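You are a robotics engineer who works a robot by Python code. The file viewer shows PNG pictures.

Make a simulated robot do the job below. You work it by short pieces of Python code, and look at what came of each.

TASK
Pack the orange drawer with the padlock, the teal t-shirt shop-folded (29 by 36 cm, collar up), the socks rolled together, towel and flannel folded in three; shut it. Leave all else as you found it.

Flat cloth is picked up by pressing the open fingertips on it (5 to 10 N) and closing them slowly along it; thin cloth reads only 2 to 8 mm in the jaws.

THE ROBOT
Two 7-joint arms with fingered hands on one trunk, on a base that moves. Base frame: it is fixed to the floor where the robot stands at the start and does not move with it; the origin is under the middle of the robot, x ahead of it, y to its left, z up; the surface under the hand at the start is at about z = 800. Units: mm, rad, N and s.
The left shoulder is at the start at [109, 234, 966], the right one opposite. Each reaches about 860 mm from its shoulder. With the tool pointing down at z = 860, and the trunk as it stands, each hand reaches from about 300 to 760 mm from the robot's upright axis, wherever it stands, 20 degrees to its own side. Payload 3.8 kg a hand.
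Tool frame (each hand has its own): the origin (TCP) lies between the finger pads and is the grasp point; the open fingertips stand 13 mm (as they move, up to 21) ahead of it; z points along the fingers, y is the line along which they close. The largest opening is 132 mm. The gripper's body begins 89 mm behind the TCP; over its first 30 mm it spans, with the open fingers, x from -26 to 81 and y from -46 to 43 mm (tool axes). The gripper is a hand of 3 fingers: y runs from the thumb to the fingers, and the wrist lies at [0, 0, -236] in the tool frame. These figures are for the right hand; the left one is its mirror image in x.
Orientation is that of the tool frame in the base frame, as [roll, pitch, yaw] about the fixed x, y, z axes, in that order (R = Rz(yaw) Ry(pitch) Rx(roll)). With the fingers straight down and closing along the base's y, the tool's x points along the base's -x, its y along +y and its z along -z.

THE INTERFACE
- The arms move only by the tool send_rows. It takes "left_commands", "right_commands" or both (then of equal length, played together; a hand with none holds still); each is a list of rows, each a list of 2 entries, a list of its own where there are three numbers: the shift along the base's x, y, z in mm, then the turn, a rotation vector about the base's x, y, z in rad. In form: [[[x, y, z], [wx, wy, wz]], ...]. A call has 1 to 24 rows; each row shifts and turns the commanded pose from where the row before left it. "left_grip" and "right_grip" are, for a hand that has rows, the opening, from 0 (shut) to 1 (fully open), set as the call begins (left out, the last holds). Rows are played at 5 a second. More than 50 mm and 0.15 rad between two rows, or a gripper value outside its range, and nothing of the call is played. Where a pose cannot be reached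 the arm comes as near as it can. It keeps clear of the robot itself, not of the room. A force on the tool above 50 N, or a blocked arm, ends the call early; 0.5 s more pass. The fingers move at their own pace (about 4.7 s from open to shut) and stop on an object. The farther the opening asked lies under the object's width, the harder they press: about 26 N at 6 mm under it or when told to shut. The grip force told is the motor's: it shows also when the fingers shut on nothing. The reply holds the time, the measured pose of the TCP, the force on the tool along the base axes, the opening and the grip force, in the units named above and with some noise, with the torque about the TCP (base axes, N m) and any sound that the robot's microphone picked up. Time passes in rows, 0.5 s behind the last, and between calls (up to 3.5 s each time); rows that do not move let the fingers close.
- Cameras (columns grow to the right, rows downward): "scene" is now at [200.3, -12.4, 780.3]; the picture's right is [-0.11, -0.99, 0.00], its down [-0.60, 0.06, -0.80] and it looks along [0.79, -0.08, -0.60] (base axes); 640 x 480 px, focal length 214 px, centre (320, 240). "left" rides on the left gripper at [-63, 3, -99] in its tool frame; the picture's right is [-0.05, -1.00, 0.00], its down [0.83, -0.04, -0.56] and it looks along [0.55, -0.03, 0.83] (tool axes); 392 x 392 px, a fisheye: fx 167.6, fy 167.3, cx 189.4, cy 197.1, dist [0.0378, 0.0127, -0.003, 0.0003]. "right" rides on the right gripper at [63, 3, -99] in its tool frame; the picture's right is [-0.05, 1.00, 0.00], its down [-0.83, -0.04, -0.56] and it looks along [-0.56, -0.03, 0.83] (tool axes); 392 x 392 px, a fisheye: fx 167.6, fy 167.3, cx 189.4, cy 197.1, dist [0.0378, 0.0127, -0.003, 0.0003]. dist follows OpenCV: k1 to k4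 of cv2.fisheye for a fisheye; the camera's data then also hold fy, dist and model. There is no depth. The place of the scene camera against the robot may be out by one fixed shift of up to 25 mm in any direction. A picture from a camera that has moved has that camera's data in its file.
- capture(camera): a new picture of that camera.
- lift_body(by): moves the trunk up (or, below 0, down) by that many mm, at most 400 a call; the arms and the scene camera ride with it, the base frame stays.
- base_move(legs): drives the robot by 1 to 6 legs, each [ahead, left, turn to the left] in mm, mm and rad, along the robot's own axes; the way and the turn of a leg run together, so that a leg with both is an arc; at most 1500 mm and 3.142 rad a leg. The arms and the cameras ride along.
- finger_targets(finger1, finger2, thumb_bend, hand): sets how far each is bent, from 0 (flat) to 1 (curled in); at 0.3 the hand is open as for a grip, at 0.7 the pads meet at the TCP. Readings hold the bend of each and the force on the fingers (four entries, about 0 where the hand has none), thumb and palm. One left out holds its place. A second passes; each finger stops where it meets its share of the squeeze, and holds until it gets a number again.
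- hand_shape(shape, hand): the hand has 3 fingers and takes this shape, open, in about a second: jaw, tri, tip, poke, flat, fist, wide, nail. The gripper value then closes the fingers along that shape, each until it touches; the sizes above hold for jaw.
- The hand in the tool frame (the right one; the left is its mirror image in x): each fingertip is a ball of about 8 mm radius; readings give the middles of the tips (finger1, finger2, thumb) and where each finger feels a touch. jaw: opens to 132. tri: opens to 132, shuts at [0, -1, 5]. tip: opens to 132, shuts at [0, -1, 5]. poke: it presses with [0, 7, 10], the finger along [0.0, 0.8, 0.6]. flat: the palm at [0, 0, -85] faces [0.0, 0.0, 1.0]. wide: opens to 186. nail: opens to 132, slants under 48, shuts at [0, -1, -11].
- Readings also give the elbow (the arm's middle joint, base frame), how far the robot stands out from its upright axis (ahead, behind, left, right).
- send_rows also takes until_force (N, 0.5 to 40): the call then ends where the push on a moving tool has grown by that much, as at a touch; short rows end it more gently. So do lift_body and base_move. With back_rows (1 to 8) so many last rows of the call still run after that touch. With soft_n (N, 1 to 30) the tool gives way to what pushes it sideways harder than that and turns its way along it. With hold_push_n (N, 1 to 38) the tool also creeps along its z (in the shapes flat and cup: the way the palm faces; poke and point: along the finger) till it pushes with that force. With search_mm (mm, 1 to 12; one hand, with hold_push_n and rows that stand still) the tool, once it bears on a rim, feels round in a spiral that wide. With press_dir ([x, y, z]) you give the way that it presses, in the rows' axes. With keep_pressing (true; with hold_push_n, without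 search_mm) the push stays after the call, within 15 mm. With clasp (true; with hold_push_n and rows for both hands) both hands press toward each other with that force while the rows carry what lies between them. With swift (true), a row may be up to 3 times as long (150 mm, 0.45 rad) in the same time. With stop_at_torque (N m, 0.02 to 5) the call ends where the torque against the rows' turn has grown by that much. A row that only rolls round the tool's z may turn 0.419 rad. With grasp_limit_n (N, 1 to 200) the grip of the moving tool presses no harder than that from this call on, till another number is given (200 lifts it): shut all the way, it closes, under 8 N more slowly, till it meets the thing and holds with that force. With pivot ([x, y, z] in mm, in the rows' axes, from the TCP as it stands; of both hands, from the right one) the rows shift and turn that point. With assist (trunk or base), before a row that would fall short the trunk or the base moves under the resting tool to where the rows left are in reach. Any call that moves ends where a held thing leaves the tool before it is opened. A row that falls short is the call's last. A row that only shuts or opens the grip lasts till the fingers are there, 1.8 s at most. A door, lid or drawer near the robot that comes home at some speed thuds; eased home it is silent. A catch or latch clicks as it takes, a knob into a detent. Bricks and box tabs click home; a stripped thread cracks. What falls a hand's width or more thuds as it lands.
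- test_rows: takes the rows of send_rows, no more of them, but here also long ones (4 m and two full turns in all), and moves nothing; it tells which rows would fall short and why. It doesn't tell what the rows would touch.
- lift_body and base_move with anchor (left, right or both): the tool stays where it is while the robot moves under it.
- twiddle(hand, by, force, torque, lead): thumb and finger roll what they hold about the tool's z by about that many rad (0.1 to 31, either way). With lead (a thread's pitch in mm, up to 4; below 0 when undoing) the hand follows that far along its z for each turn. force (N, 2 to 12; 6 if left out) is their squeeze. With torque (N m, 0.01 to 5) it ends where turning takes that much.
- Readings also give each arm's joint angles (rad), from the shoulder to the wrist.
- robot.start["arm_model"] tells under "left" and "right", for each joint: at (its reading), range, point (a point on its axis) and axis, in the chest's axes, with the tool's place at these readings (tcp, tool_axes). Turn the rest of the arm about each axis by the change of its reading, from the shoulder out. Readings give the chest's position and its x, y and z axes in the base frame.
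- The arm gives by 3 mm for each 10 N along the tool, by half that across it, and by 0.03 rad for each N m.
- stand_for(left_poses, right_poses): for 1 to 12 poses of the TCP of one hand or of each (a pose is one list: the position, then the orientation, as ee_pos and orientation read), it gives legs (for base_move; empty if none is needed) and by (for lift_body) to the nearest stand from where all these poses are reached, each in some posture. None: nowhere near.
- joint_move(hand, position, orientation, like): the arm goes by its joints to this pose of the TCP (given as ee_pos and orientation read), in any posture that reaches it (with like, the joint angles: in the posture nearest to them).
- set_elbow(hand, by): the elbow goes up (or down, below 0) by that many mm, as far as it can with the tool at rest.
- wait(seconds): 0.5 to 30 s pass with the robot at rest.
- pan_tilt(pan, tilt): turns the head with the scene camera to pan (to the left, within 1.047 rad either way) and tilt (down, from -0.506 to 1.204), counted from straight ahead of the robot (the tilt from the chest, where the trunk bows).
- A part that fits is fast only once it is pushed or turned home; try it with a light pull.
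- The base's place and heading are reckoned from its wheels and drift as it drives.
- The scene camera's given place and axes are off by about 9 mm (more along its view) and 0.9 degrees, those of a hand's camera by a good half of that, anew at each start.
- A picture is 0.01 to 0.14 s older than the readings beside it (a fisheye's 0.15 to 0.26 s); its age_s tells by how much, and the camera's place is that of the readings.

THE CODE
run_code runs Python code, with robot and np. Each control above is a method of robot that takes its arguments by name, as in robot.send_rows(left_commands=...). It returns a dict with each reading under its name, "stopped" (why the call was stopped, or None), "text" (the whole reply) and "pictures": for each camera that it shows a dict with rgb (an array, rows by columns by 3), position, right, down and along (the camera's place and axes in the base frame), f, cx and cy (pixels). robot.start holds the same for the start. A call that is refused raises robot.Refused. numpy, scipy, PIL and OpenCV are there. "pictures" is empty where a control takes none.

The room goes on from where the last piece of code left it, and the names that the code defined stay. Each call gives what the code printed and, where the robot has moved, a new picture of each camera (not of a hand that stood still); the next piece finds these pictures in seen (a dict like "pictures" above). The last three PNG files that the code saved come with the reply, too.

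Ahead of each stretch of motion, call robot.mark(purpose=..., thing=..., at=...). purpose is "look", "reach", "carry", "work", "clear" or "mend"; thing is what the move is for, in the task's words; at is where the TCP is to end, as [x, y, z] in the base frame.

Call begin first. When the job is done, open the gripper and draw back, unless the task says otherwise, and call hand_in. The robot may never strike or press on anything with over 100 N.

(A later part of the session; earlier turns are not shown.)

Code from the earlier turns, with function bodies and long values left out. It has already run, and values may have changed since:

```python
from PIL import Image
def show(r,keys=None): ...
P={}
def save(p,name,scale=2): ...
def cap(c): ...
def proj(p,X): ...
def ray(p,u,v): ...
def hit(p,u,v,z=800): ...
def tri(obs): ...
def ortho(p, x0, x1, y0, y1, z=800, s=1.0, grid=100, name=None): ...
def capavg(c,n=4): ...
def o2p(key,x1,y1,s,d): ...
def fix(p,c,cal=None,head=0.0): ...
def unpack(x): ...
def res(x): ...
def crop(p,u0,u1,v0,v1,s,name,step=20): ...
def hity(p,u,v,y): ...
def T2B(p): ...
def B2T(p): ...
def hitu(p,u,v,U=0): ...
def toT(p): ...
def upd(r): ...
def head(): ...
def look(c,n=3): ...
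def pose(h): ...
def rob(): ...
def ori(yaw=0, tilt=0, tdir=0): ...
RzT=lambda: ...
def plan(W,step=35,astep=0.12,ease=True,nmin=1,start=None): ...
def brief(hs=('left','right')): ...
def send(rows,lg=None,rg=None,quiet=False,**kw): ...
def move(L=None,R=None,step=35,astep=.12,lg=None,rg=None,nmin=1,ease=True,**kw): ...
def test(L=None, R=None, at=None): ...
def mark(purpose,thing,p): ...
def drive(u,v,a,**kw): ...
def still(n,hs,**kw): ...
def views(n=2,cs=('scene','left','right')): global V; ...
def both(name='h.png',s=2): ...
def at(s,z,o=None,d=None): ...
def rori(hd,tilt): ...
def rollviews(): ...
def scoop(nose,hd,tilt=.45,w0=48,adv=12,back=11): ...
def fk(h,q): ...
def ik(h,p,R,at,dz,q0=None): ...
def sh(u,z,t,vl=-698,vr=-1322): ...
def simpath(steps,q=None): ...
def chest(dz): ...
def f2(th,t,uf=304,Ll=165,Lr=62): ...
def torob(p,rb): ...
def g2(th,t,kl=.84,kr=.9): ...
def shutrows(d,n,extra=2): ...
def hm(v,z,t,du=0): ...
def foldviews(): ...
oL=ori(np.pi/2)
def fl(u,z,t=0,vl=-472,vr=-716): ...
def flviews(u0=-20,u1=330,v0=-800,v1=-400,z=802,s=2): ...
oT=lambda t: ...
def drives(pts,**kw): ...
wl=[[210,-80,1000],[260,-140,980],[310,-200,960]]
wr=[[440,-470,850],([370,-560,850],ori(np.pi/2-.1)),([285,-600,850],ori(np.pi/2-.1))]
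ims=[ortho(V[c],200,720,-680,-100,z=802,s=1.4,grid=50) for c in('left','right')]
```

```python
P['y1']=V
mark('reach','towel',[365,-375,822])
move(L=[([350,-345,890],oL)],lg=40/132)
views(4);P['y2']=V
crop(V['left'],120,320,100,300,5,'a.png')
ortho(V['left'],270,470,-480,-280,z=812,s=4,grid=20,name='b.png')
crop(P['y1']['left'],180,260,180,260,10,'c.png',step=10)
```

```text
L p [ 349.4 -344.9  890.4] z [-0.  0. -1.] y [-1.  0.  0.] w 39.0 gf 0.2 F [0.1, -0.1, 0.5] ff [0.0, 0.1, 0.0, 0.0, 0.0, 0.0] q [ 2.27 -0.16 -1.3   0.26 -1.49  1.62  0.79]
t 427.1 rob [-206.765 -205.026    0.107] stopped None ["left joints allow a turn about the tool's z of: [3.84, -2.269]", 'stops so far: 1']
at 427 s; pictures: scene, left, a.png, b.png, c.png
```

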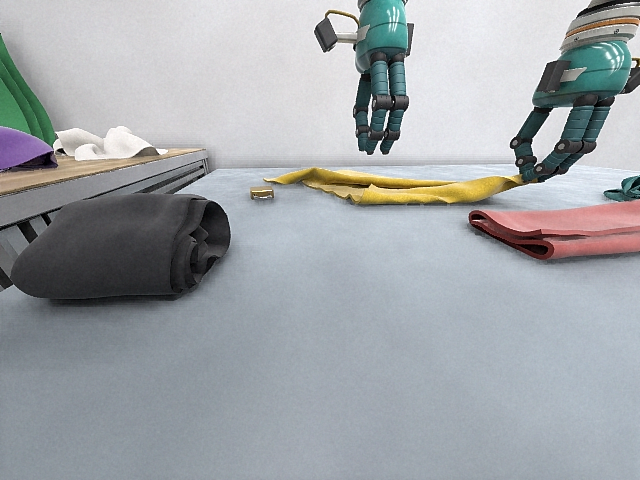

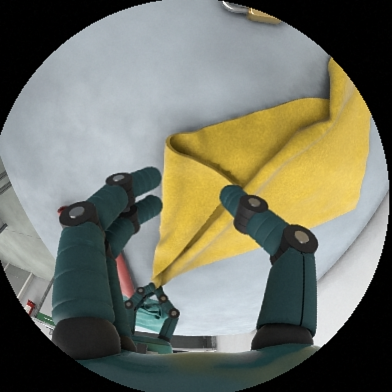

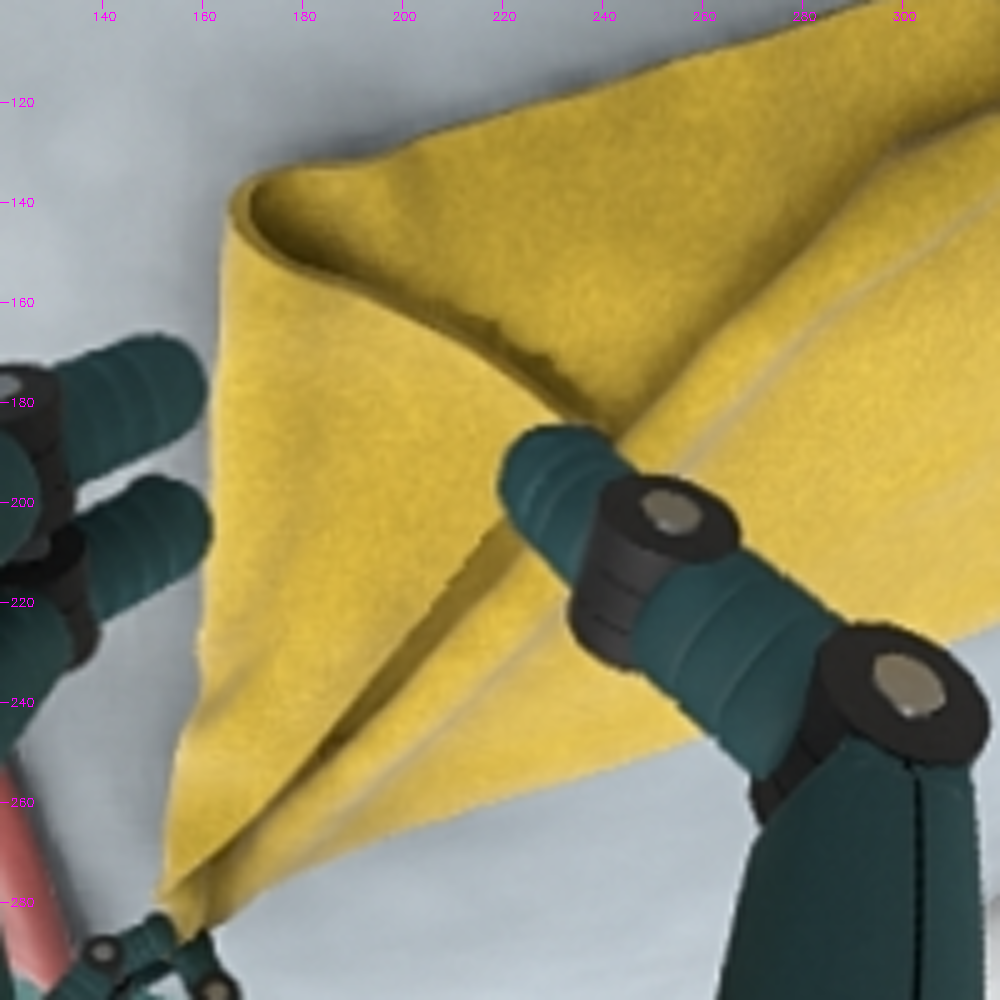

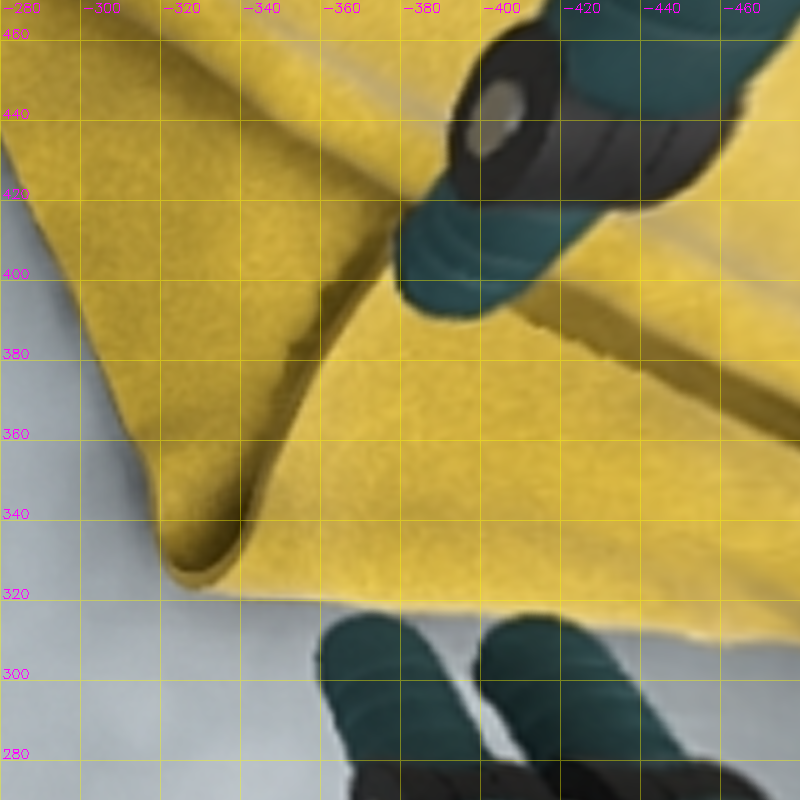

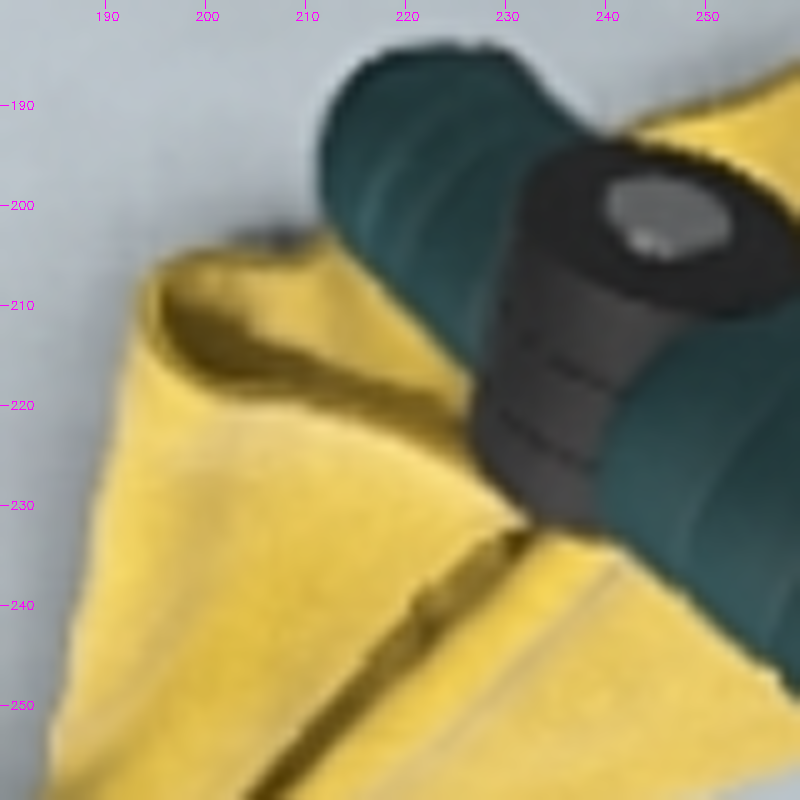

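```python
print(tri([(P['y1']['left'],232,231.5),(P['y2']['left'],236,185)]),tri([(P['y1']['left'],232,231.5),(P['y2']['left'],236,185),(P['y2']['scene'],371,183.5)]))
mark('reach','towel',[385,-392,822])
drives([(-238,-310,0.04),(-230,-480,-0.06)],anchor='both')
views(4);P['y3']=V
crop(V['left'],120,320,100,300,5,'a.png')
crop(V['scene'],60,460,120,260,4,'c.png')
```

```text
(array([ 402.215, -369.717,  828.75 ]), [1.226659085912742, 1.2266590859127462]) (array([ 407.481, -382.613,  813.743]), [1.6541070064921213, 4.540632484855464, 2.9703741119129963])
L p [ 349.9 -349.8  890.3] z [-0.  0. -1.] y [-1.  0.  0.] w 39.0 gf 0.0 F [0.1, -0.4, 0.5] ff [0.0, 0.0, 0.0, 0.0, 0.1, 0.0] q [ 1.93  1.04 -1.26  1.53 -1.48  1.61  0.99]
R p [ 285.4 -604.8  850.3] z [ 0. -0. -1.] y [-0.99  0.1  -0.  ] w 0.5 gf 26.3 F [-0.6, -0.4, -0.3] ff [0.1, 0.0, 0.0, 0.1, 0.0, 0.0] q [ 1.77  0.84 -1.09  1.68  1.49 -1.68 -1.89]
t 433.7 rob [-226.125 -487.206   -0.063] stopped None ['stops so far: 1']
at 434 s; pictures: scene, right, left, a.png, c.png
```

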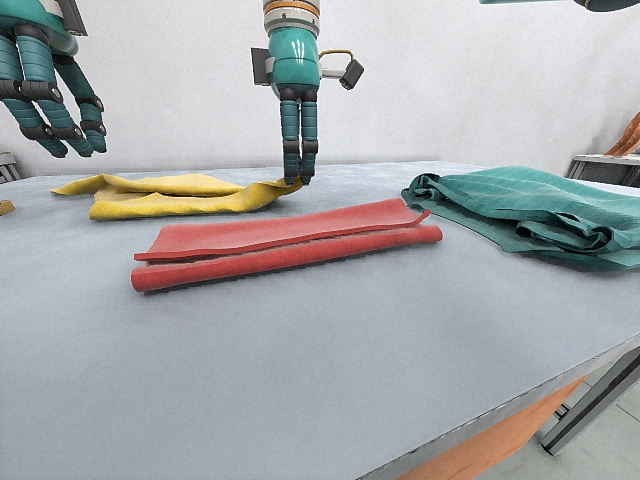

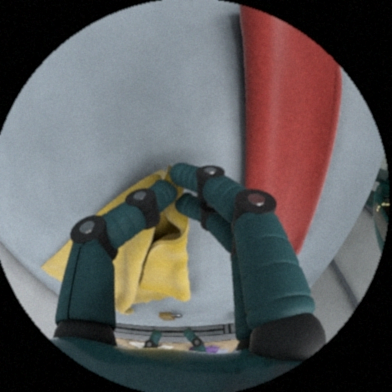

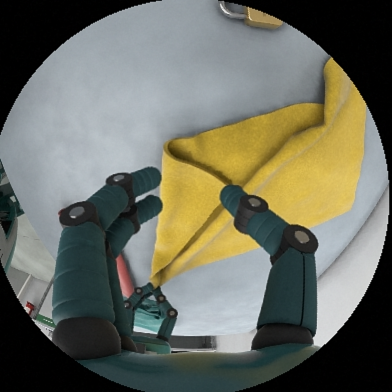

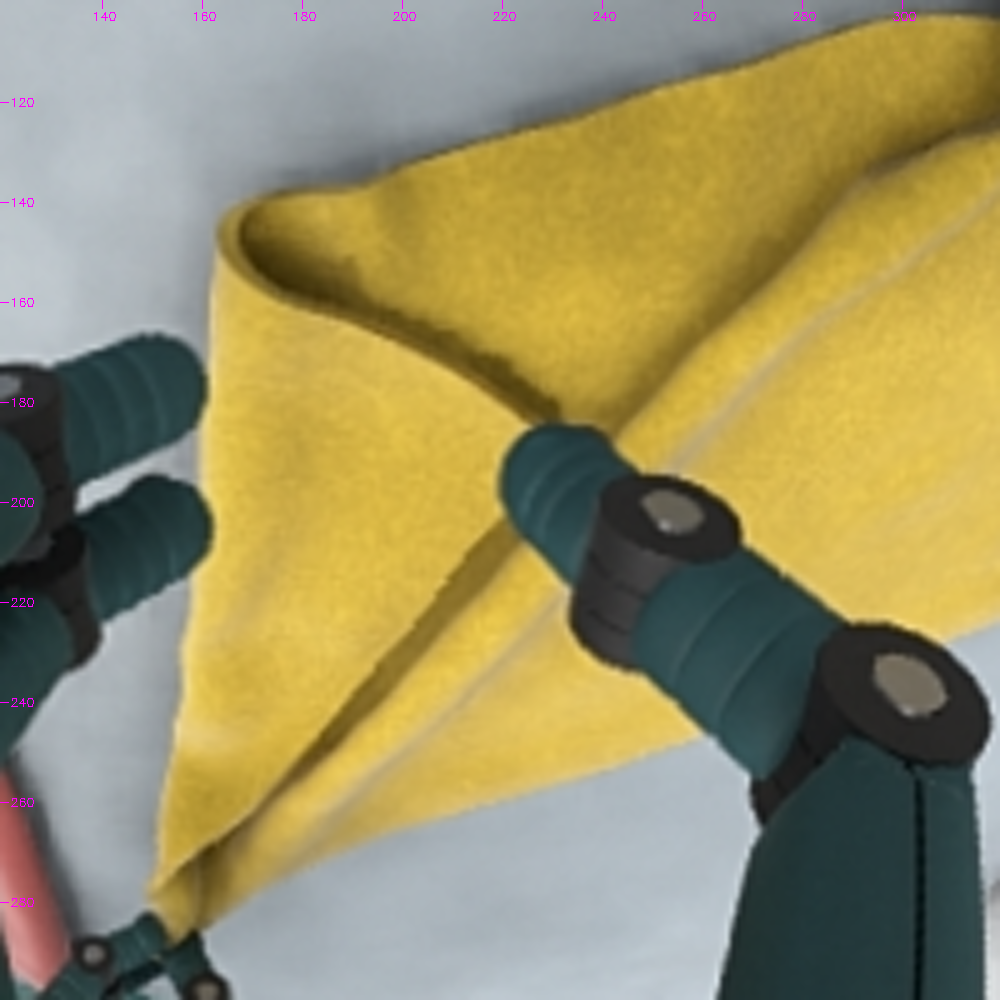

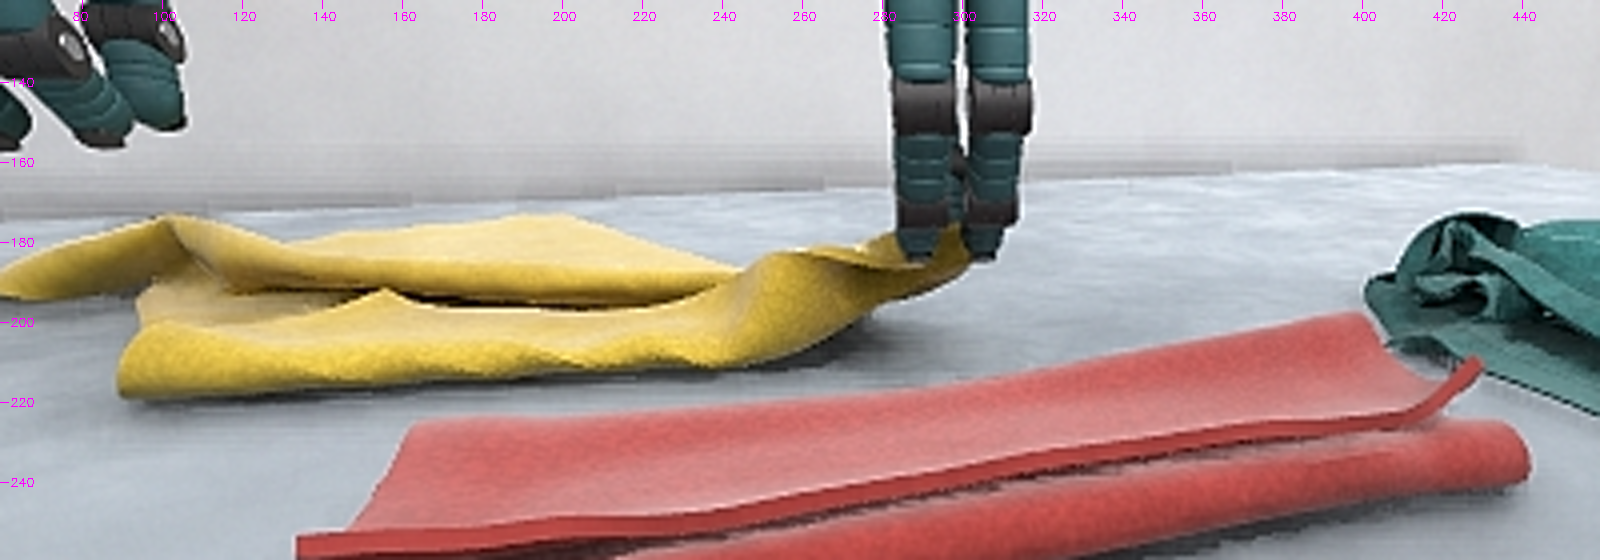

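```python
print('tip',tri([(V['left'],234.5,186),(V['scene'],156,191.5)]))
print('nose',tri([(V['left'],163,146),(V['scene'],89,211)]))
print('nose bottom',tri([(V['left'],171,137.5),(V['scene'],90.5,218.5)]))
for z in(808,815,822): print(z,hit(V['left'],234.5,186,z).round(),hit(V['left'],200,231,z).round(),'pleat edge',hit(V['left'],243,186,z).round(),hit(V['left'],205,232,z).round())
crop(V['right'],100,220,200,330,7,'b.png',step=10)
```

```text
tip (array([ 409.043, -388.195,  812.809]), [3.0691267840608356, 3.0691267840609306])
nose (array([ 321.19 , -339.82 ,  814.246]), [1.476150311981284, 1.4761503119810977])
nose bottom (array([ 328.743, -333.208,  802.158]), [1.699519507354835, 1.6995195073548202])
808 [ 409. -388.  808.] [ 372. -469.  808.] pleat edge [ 420. -387.  808.] [ 379. -471.  808.]
815 [ 407. -384.  815.] [ 371. -462.  815.] pleat edge [ 418. -383.  815.] [ 378. -464.  815.]
822 [ 404. -380.  822.] [ 370. -455.  822.] pleat edge [ 415. -379.  822.] [ 377. -457.  822.]
at 434 s; pictures: b.png
```

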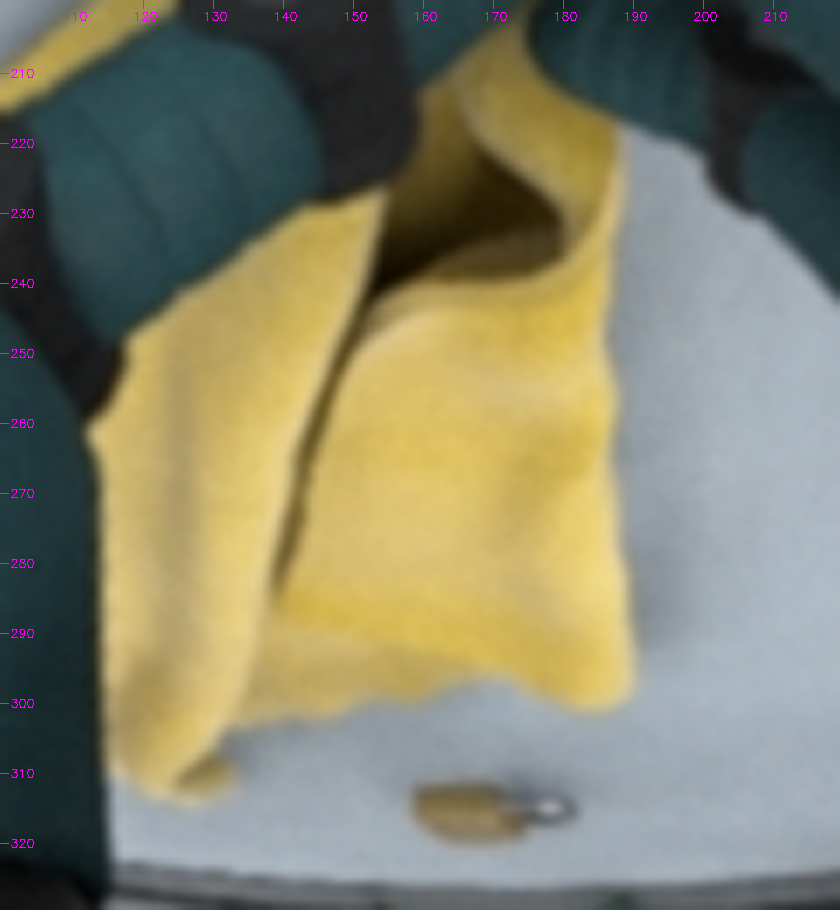

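```python
o4=ori(-0.5)
test(L=[([380,-380,850],o4),[384,-388,815]])
mark('reach','towel',[384,-388,816])
move(L=[([382,-384,852],o4)],lg=28/132)
views(4);P['y4']=V
crop(V['left'],100,300,80,280,5,'a.png')
ortho(V['left'],290,470,-480,-300,z=811,s=4,grid=20,name='b.png')
```

```text
every row is in reach
L p [ 381.2 -384.7  851.8] z [-0. -0. -1.] y [ 0.48  0.88 -0.01] w 27.8 gf 0.0 F [0.3, -0.2, 0.5] ff [0.0, 0.1, 0.0, 0.1, 0.0, 0.1] q [ 1.88  0.87 -1.24  1.33 -1.56  1.58 -1.13]
t 437.8 rob [-226.196 -487.418   -0.063] stopped None ["left joints allow a turn about the tool's z of: [1.745, -4.014]", 'stops so far: 1']
at 438 s; pictures: scene, left, a.png, b.png
```

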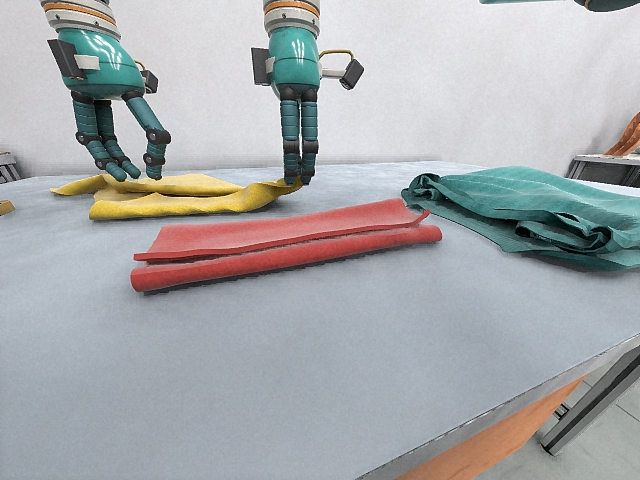

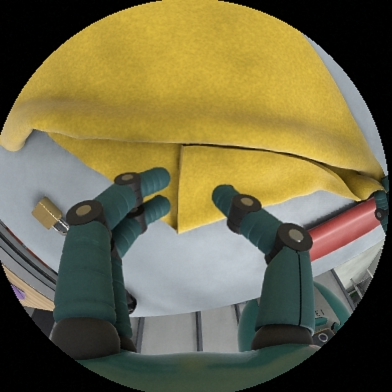

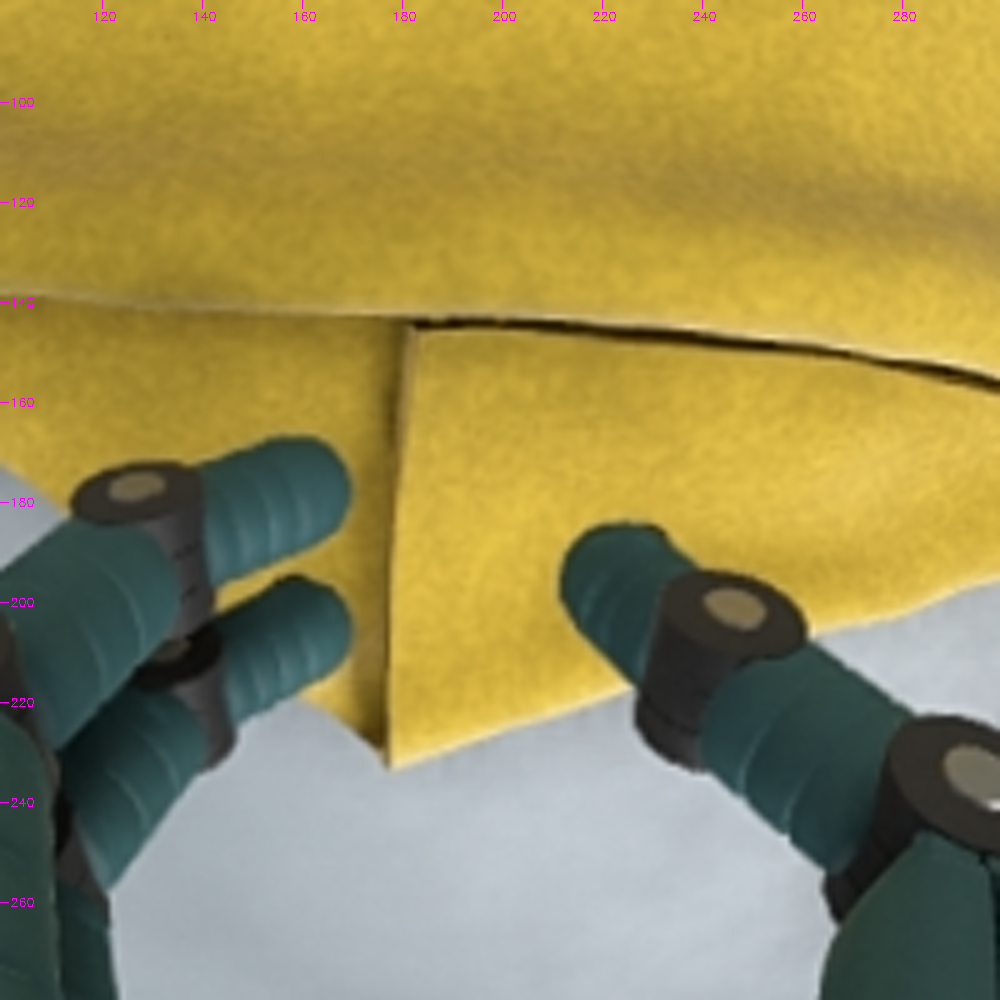

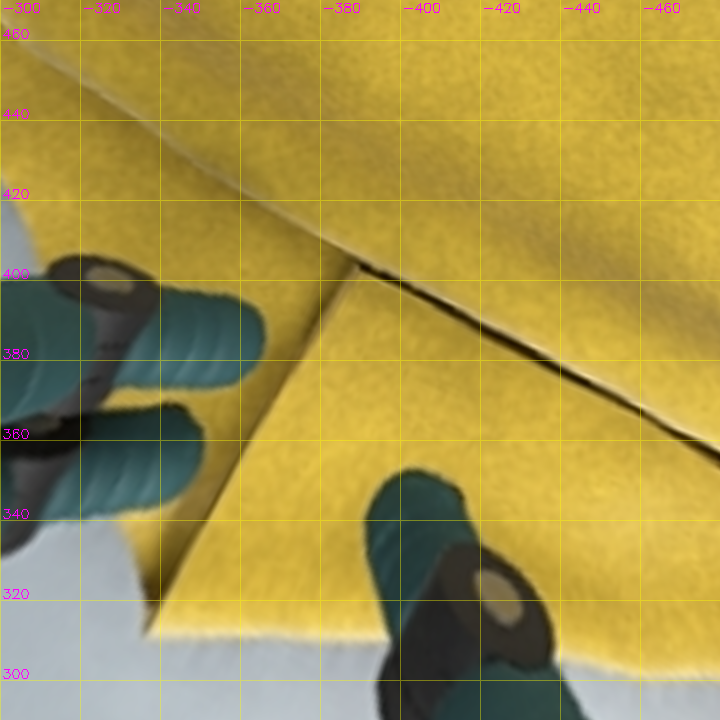

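```python
print(tri([(P['y3']['left'],234.5,186),(V['left'],182,145)]))
move(L=[[379,-387,823]],step=15,quiet=True)
still(6,['left'],hold_push_n=3)
send({'left':shutrows([-5,-9,0],5,3)},lg=0,hold_push_n=3)
mark('carry','towel',[360,-385,860])
move(L=[[372,-394,835],[355,-385,862]],step=12)
views(3);both()
crop(V['scene'],0,400,100,260,4,'c.png')
```

```text
(array([ 405.773, -387.716,  811.294]), [2.8618441974680446, 2.861844197467855])
L p [ 379.3 -387.1  817.5] z [-0. -0. -1.] y [ 0.48  0.88 -0.01] w 27.8 gf 0.1 F [0.1, -0.1, 0.6] ff [0.0, 0.0, 0.0, 0.1, 0.1, 0.0] q [ 1.84  0.86 -1.29  1.34 -1.58  1.51 -1.12]
t 440.1 rob [-226.196 -487.418   -0.063] stopped None ["left joints allow a turn about the tool's z of: [1.745, -4.014]", 'stops so far: 1']
L p [ 374.1 -396.1  815.6] z [-0.   -0.01 -1.  ] y [ 0.48  0.88 -0.01] w 0.0 gf 25.6 F [-0.2, -0.4, 2.6] ff [0.1, 0.0, 0.1, 0.0, 0.0, 0.0] q [ 1.84  0.85 -1.29  1.35 -1.58  1.51 -1.1 ]
t 442.1 rob [-226.196 -487.418   -0.063] stopped None ["left joints allow a turn about the tool's z of: [1.92, -4.014]", 'stops so far: 1']
L p [ 355.1 -383.7  861.1] z [-0. -0. -1.] y [ 0.48  0.88 -0.01] w 0.0 gf 25.8 F [0.1, -0.4, 0.1] ff [0.0, 0.0, 0.1, 0.0, 0.0, 0.0] q [ 1.89  0.94 -1.25  1.48 -1.53  1.58 -1.04]
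t 443.7 rob [-226.196 -487.418   -0.063] stopped None ["left joints allow a turn about the tool's z of: [1.92, -4.014]", 'stops so far: 1']
at 444 s; pictures: scene, left, h.png, c.png
```

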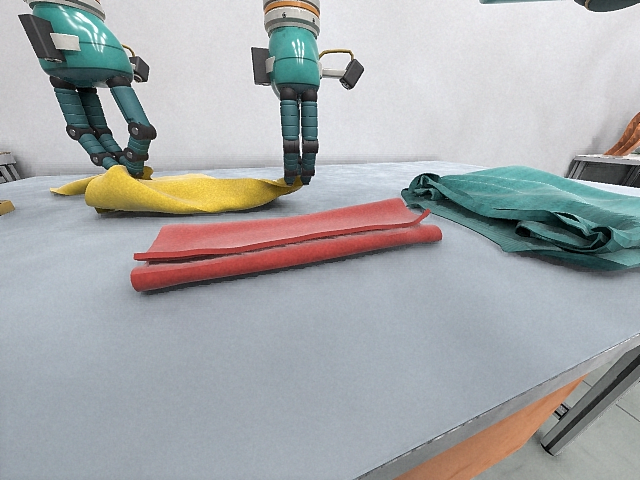

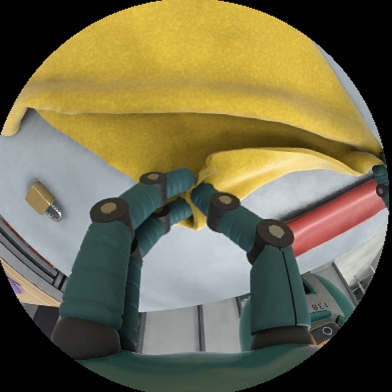

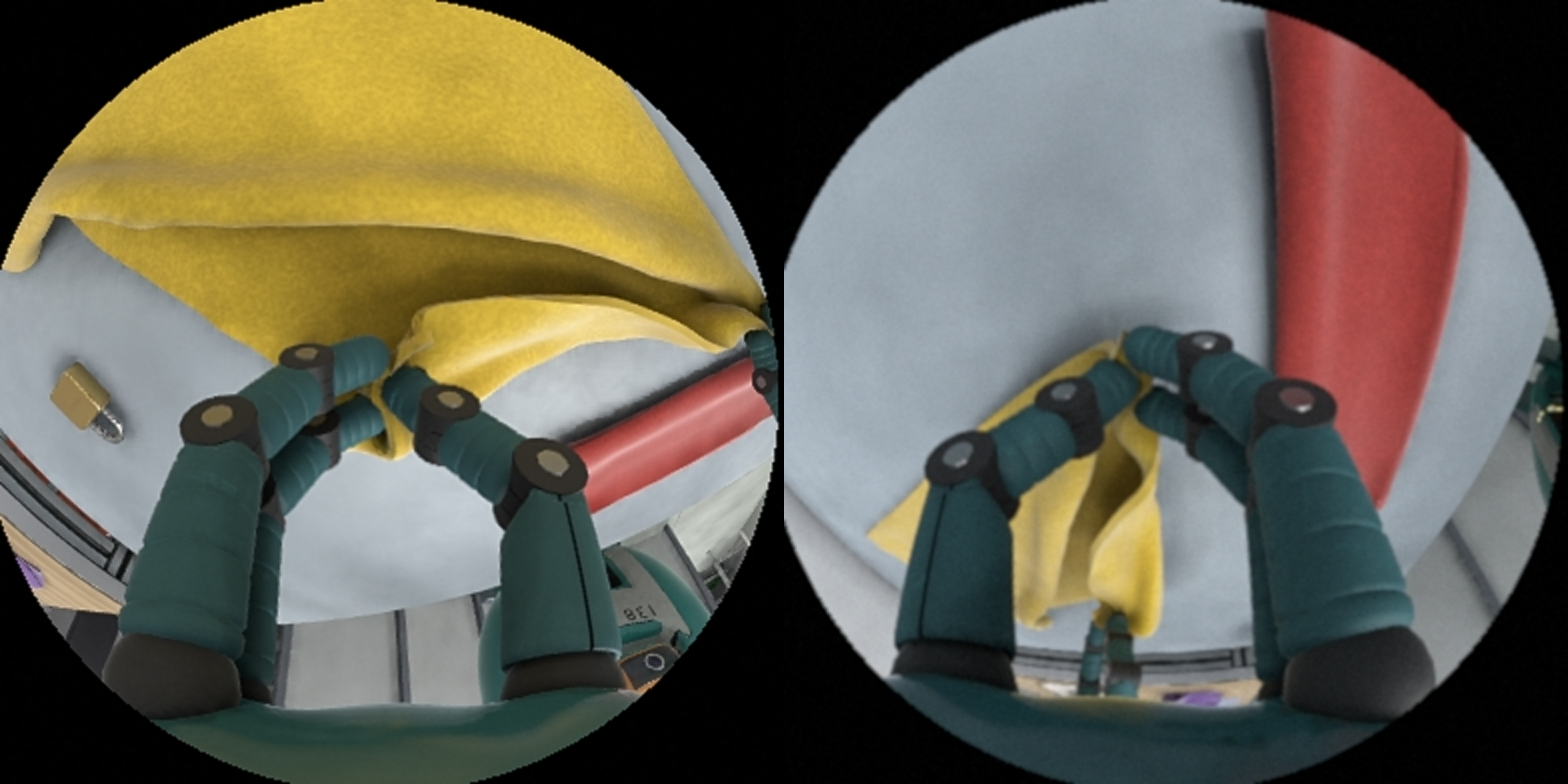

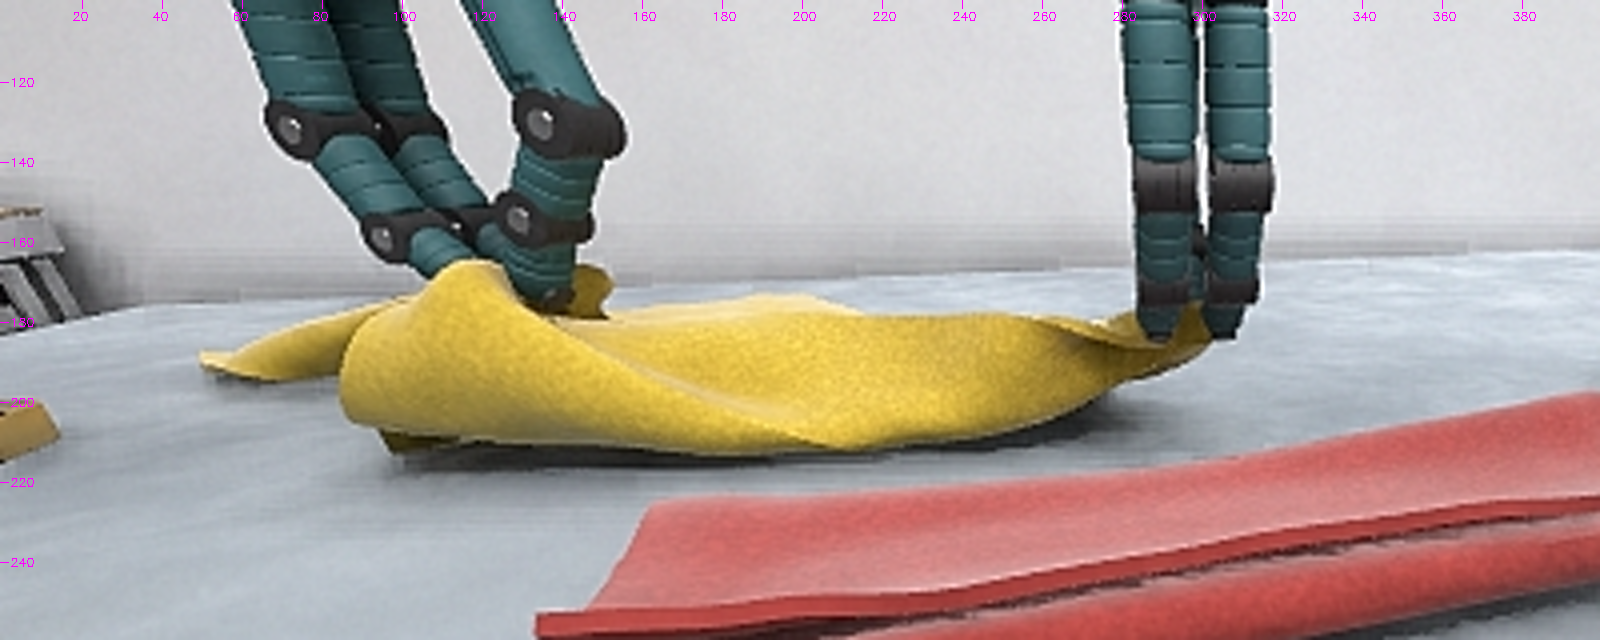

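```python
mark('carry','towel',[330,-402,1240])
wl=[([335,-380,940],ori(-.3)),([332,-402,1140],ori(-.06))]
wr=[([300,-608,935],ori(np.pi/2-.08)),([317,-637,1140],ori(np.pi/2-.06))]
test(L=wl,R=wr)
move(L=wl,R=wr,step=28)
upd(robot.lift_body(by=100));brief()
upd(robot.pan_tilt(pan=0.0,tilt=0.45))
views(3);both()
```

```text
every row is in reach
L p [ 332.1 -402.5 1139.9] z [ 0.    0.01 -1.  ] y [0.07 1.   0.01] w 0.0 gf 26.2 F [0.3, -0.1, 0.0] ff [0.0, 0.0, 0.0, 0.0, 0.0, 0.1] q [ 2.55  0.88 -1.51  1.11 -1.09  1.89 -0.74]
R p [ 316.7 -637.2 1139.7] z [-0.  0. -1.] y [-1.    0.06  0.  ] w 0.5 gf 26.0 F [-0.2, 0.3, -0.6] ff [0.1, 0.0, 0.0, 0.1, 0.1, 0.0] q [ 2.52  0.87 -1.44  1.1   2.01 -1.92 -2.29]
t 446.6 rob [-226.196 -487.418   -0.063] stopped None ["left joints allow a turn about the tool's z of: [2.269, -4.014]", "right joints allow a turn about the tool's z of: [5.585, -0.698]", 'stops so far: 1']
L p [ 335.2 -403.3 1235.1] z [-0.  0. -1.] y [0.06 1.   0.  ] w 0.0 gf 26.3 F [0.4, -0.1, 0.1] ff [0.0, 0.0, 0.1, 0.1, 0.1, 0.0] q [ 2.12  0.6  -1.29  0.69 -1.33  1.98 -0.96]
R p [ 320.1 -637.1 1235.4] z [-0.01 -0.   -1.  ] y [-1.    0.06  0.01] w 0.5 gf 25.8 F [-0.5, -0.6, -0.6] ff [0.0, 0.0, 0.1, 0.0, 0.0, 0.0] q [ 2.09  0.58 -1.19  0.67  1.72 -2.01 -2.53]
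t 448.7 rob [-226.097 -487.404   -0.063] stopped None ['stops so far: 1']
at 453 s; pictures: scene, right, left, h.png
```

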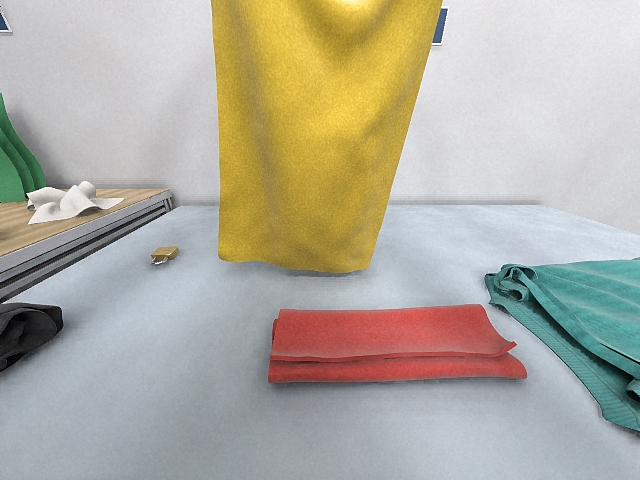

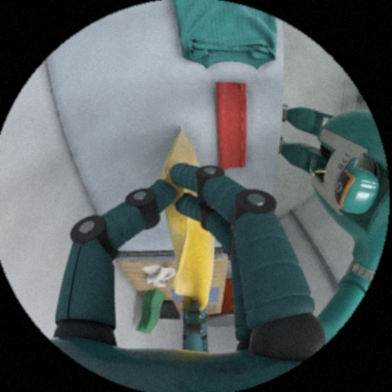

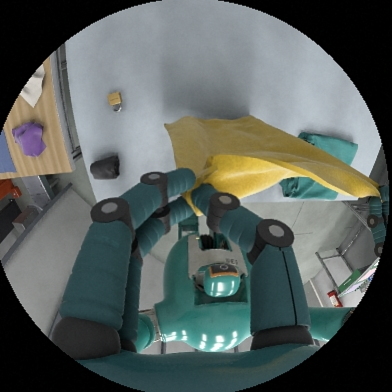

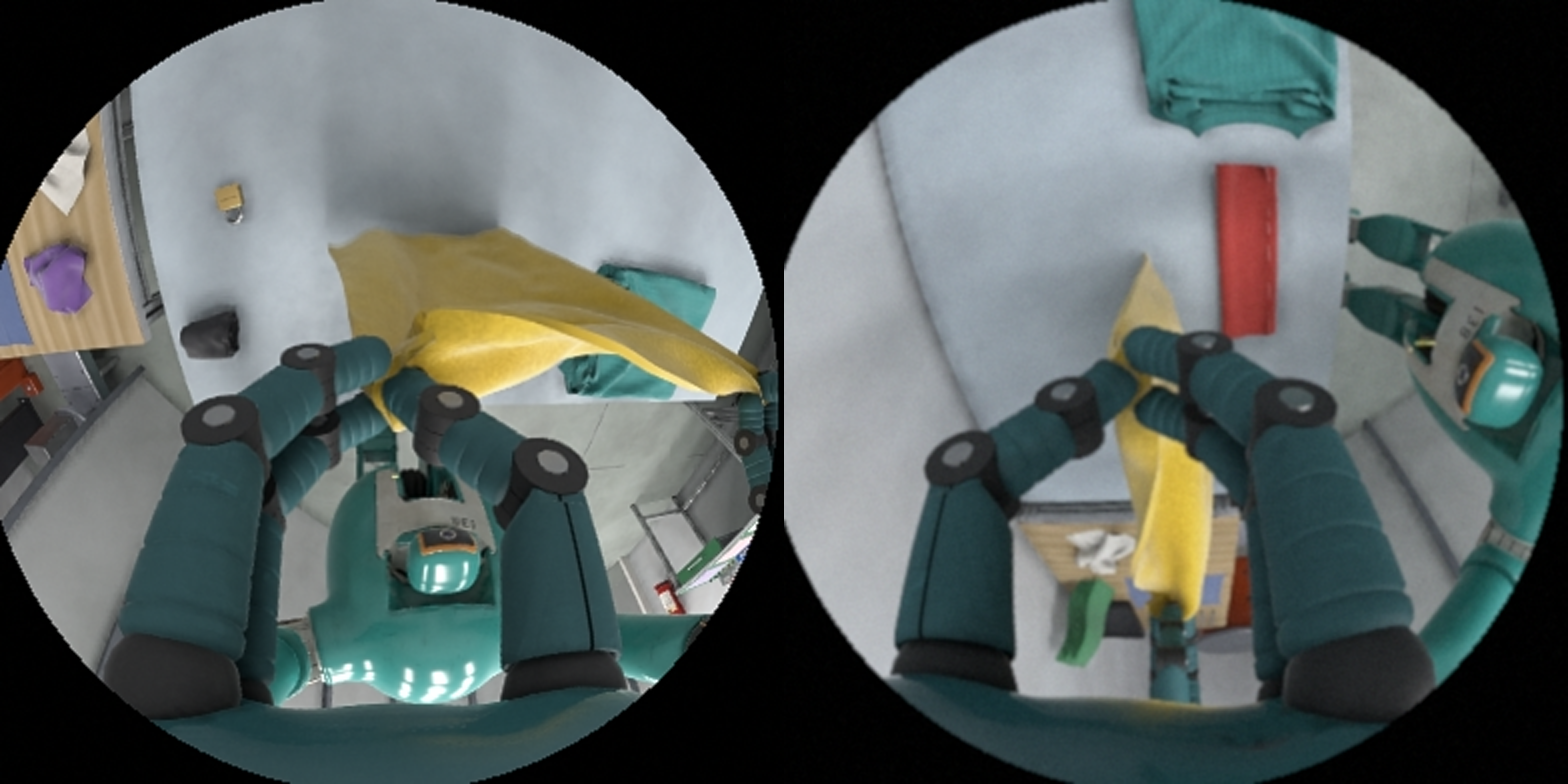

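```python
print(tri([(V['scene'],218.5,258),(V['left'],165,124)]))
print(tri([(V['scene'],368,268),(V['right'],180.5,127),(V['left'],250,114)]))
ortho(V['left'],-20,480,-780,-20,z=805,s=1.6,grid=50,name='a.png')
ortho(V['scene'],-20,480,-780,-20,z=799,s=1.6,grid=50,name='b.png')
```

```text
(array([ 322.224, -332.208,  842.976]), [0.6843018994895006, 0.6843018994894342])
(array([ 347.966, -604.301,  792.342]), [4.540686530181666, 8.880206385073528, 7.69232092157418])
at 453 s; pictures: a.png, b.png
```

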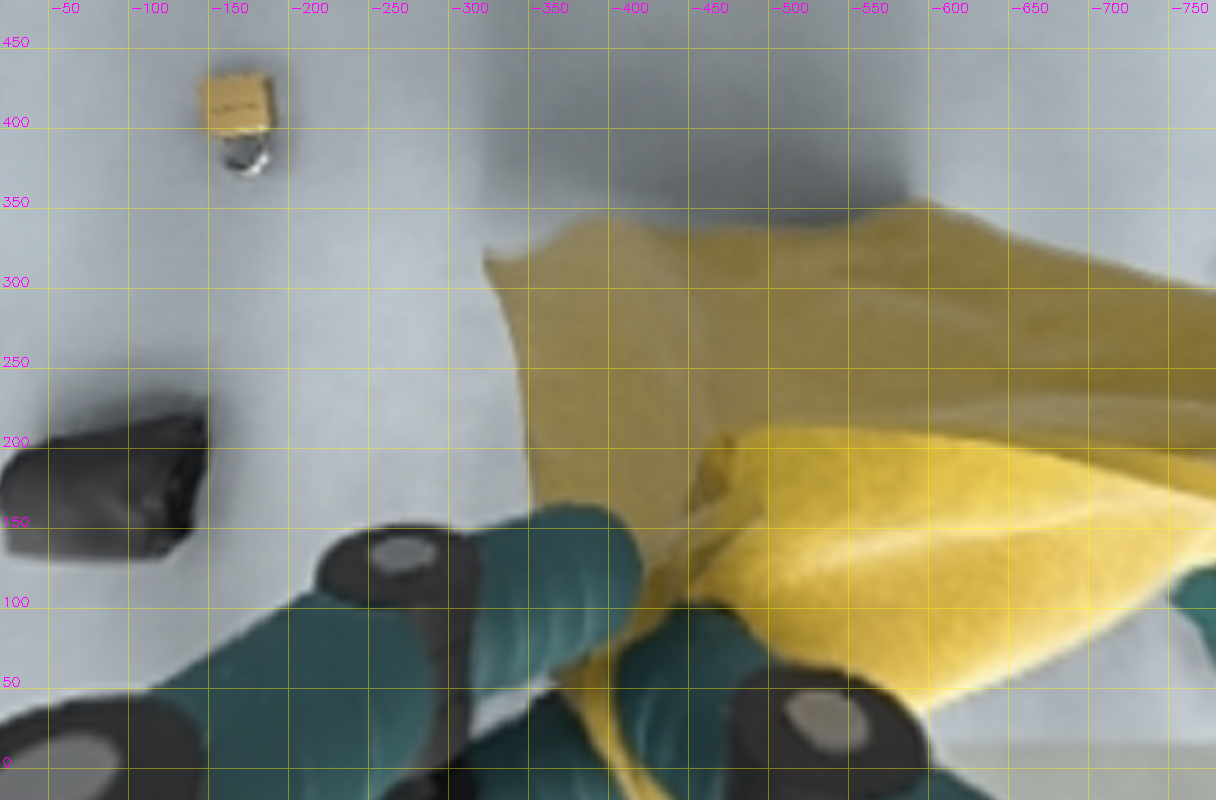

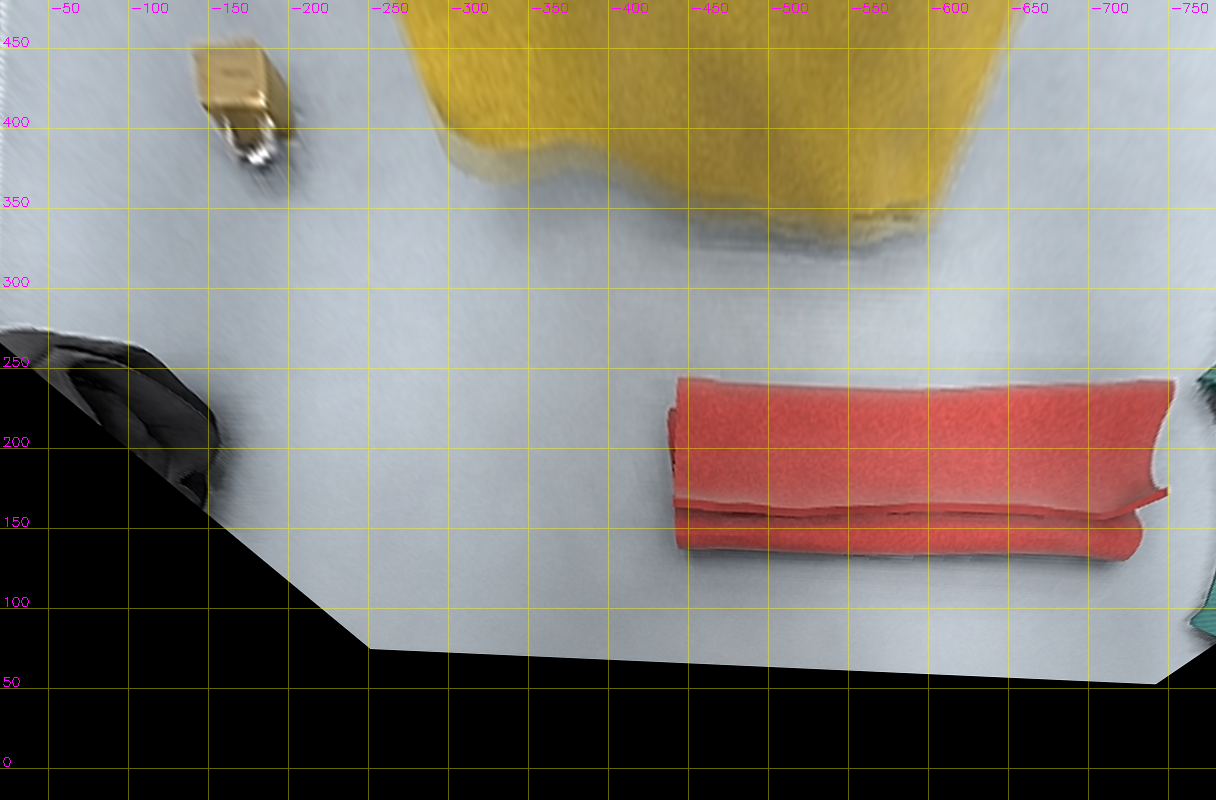

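```python
mark('carry','towel',[290,-178,1220])
wl=[([352,-403,1222],ori(-.06,.25,0))];wr=[([337,-640,1252],ori(np.pi/2-.06,.25,0))]
test(L=wl,R=wr)
move(L=wl,R=wr,step=15,quiet=True)
drive(-288,-302,0.0)
upd(robot.wait(seconds=1))
views(1);both()
ortho(V['scene'],-20,480,-780,-20,z=799,s=1.6,grid=50,name='b.png')
```

```text
every row is in reach
L p [ 281.7 -174.3 1222.8] z [ 0.25  0.02 -0.97] y [-0.    1.    0.02] w 0.0 gf 26.3 F [0.4, -0.1, 0.2] ff [0.0, 0.0, 0.1, 0.0, 0.0, 0.0] q [ 2.1   0.78 -1.36  1.1  -1.38  1.71 -0.78]
R p [ 281.7 -412.5 1253. ] z [ 0.25  0.02 -0.97] y [-0.97 -0.   -0.25] w 0.5 gf 25.9 F [0.0, 0.3, -0.5] ff [0.1, 0.0, 0.1, 0.0, 0.0, 0.0] q [ 2.1   0.75 -1.24  1.    1.71 -1.78 -2.4 ]
t 456.9 rob [-289.954 -297.227   -0.003] stopped None ['stops so far: 1']
at 460 s; pictures: scene, right, left, h.png, b.png
```

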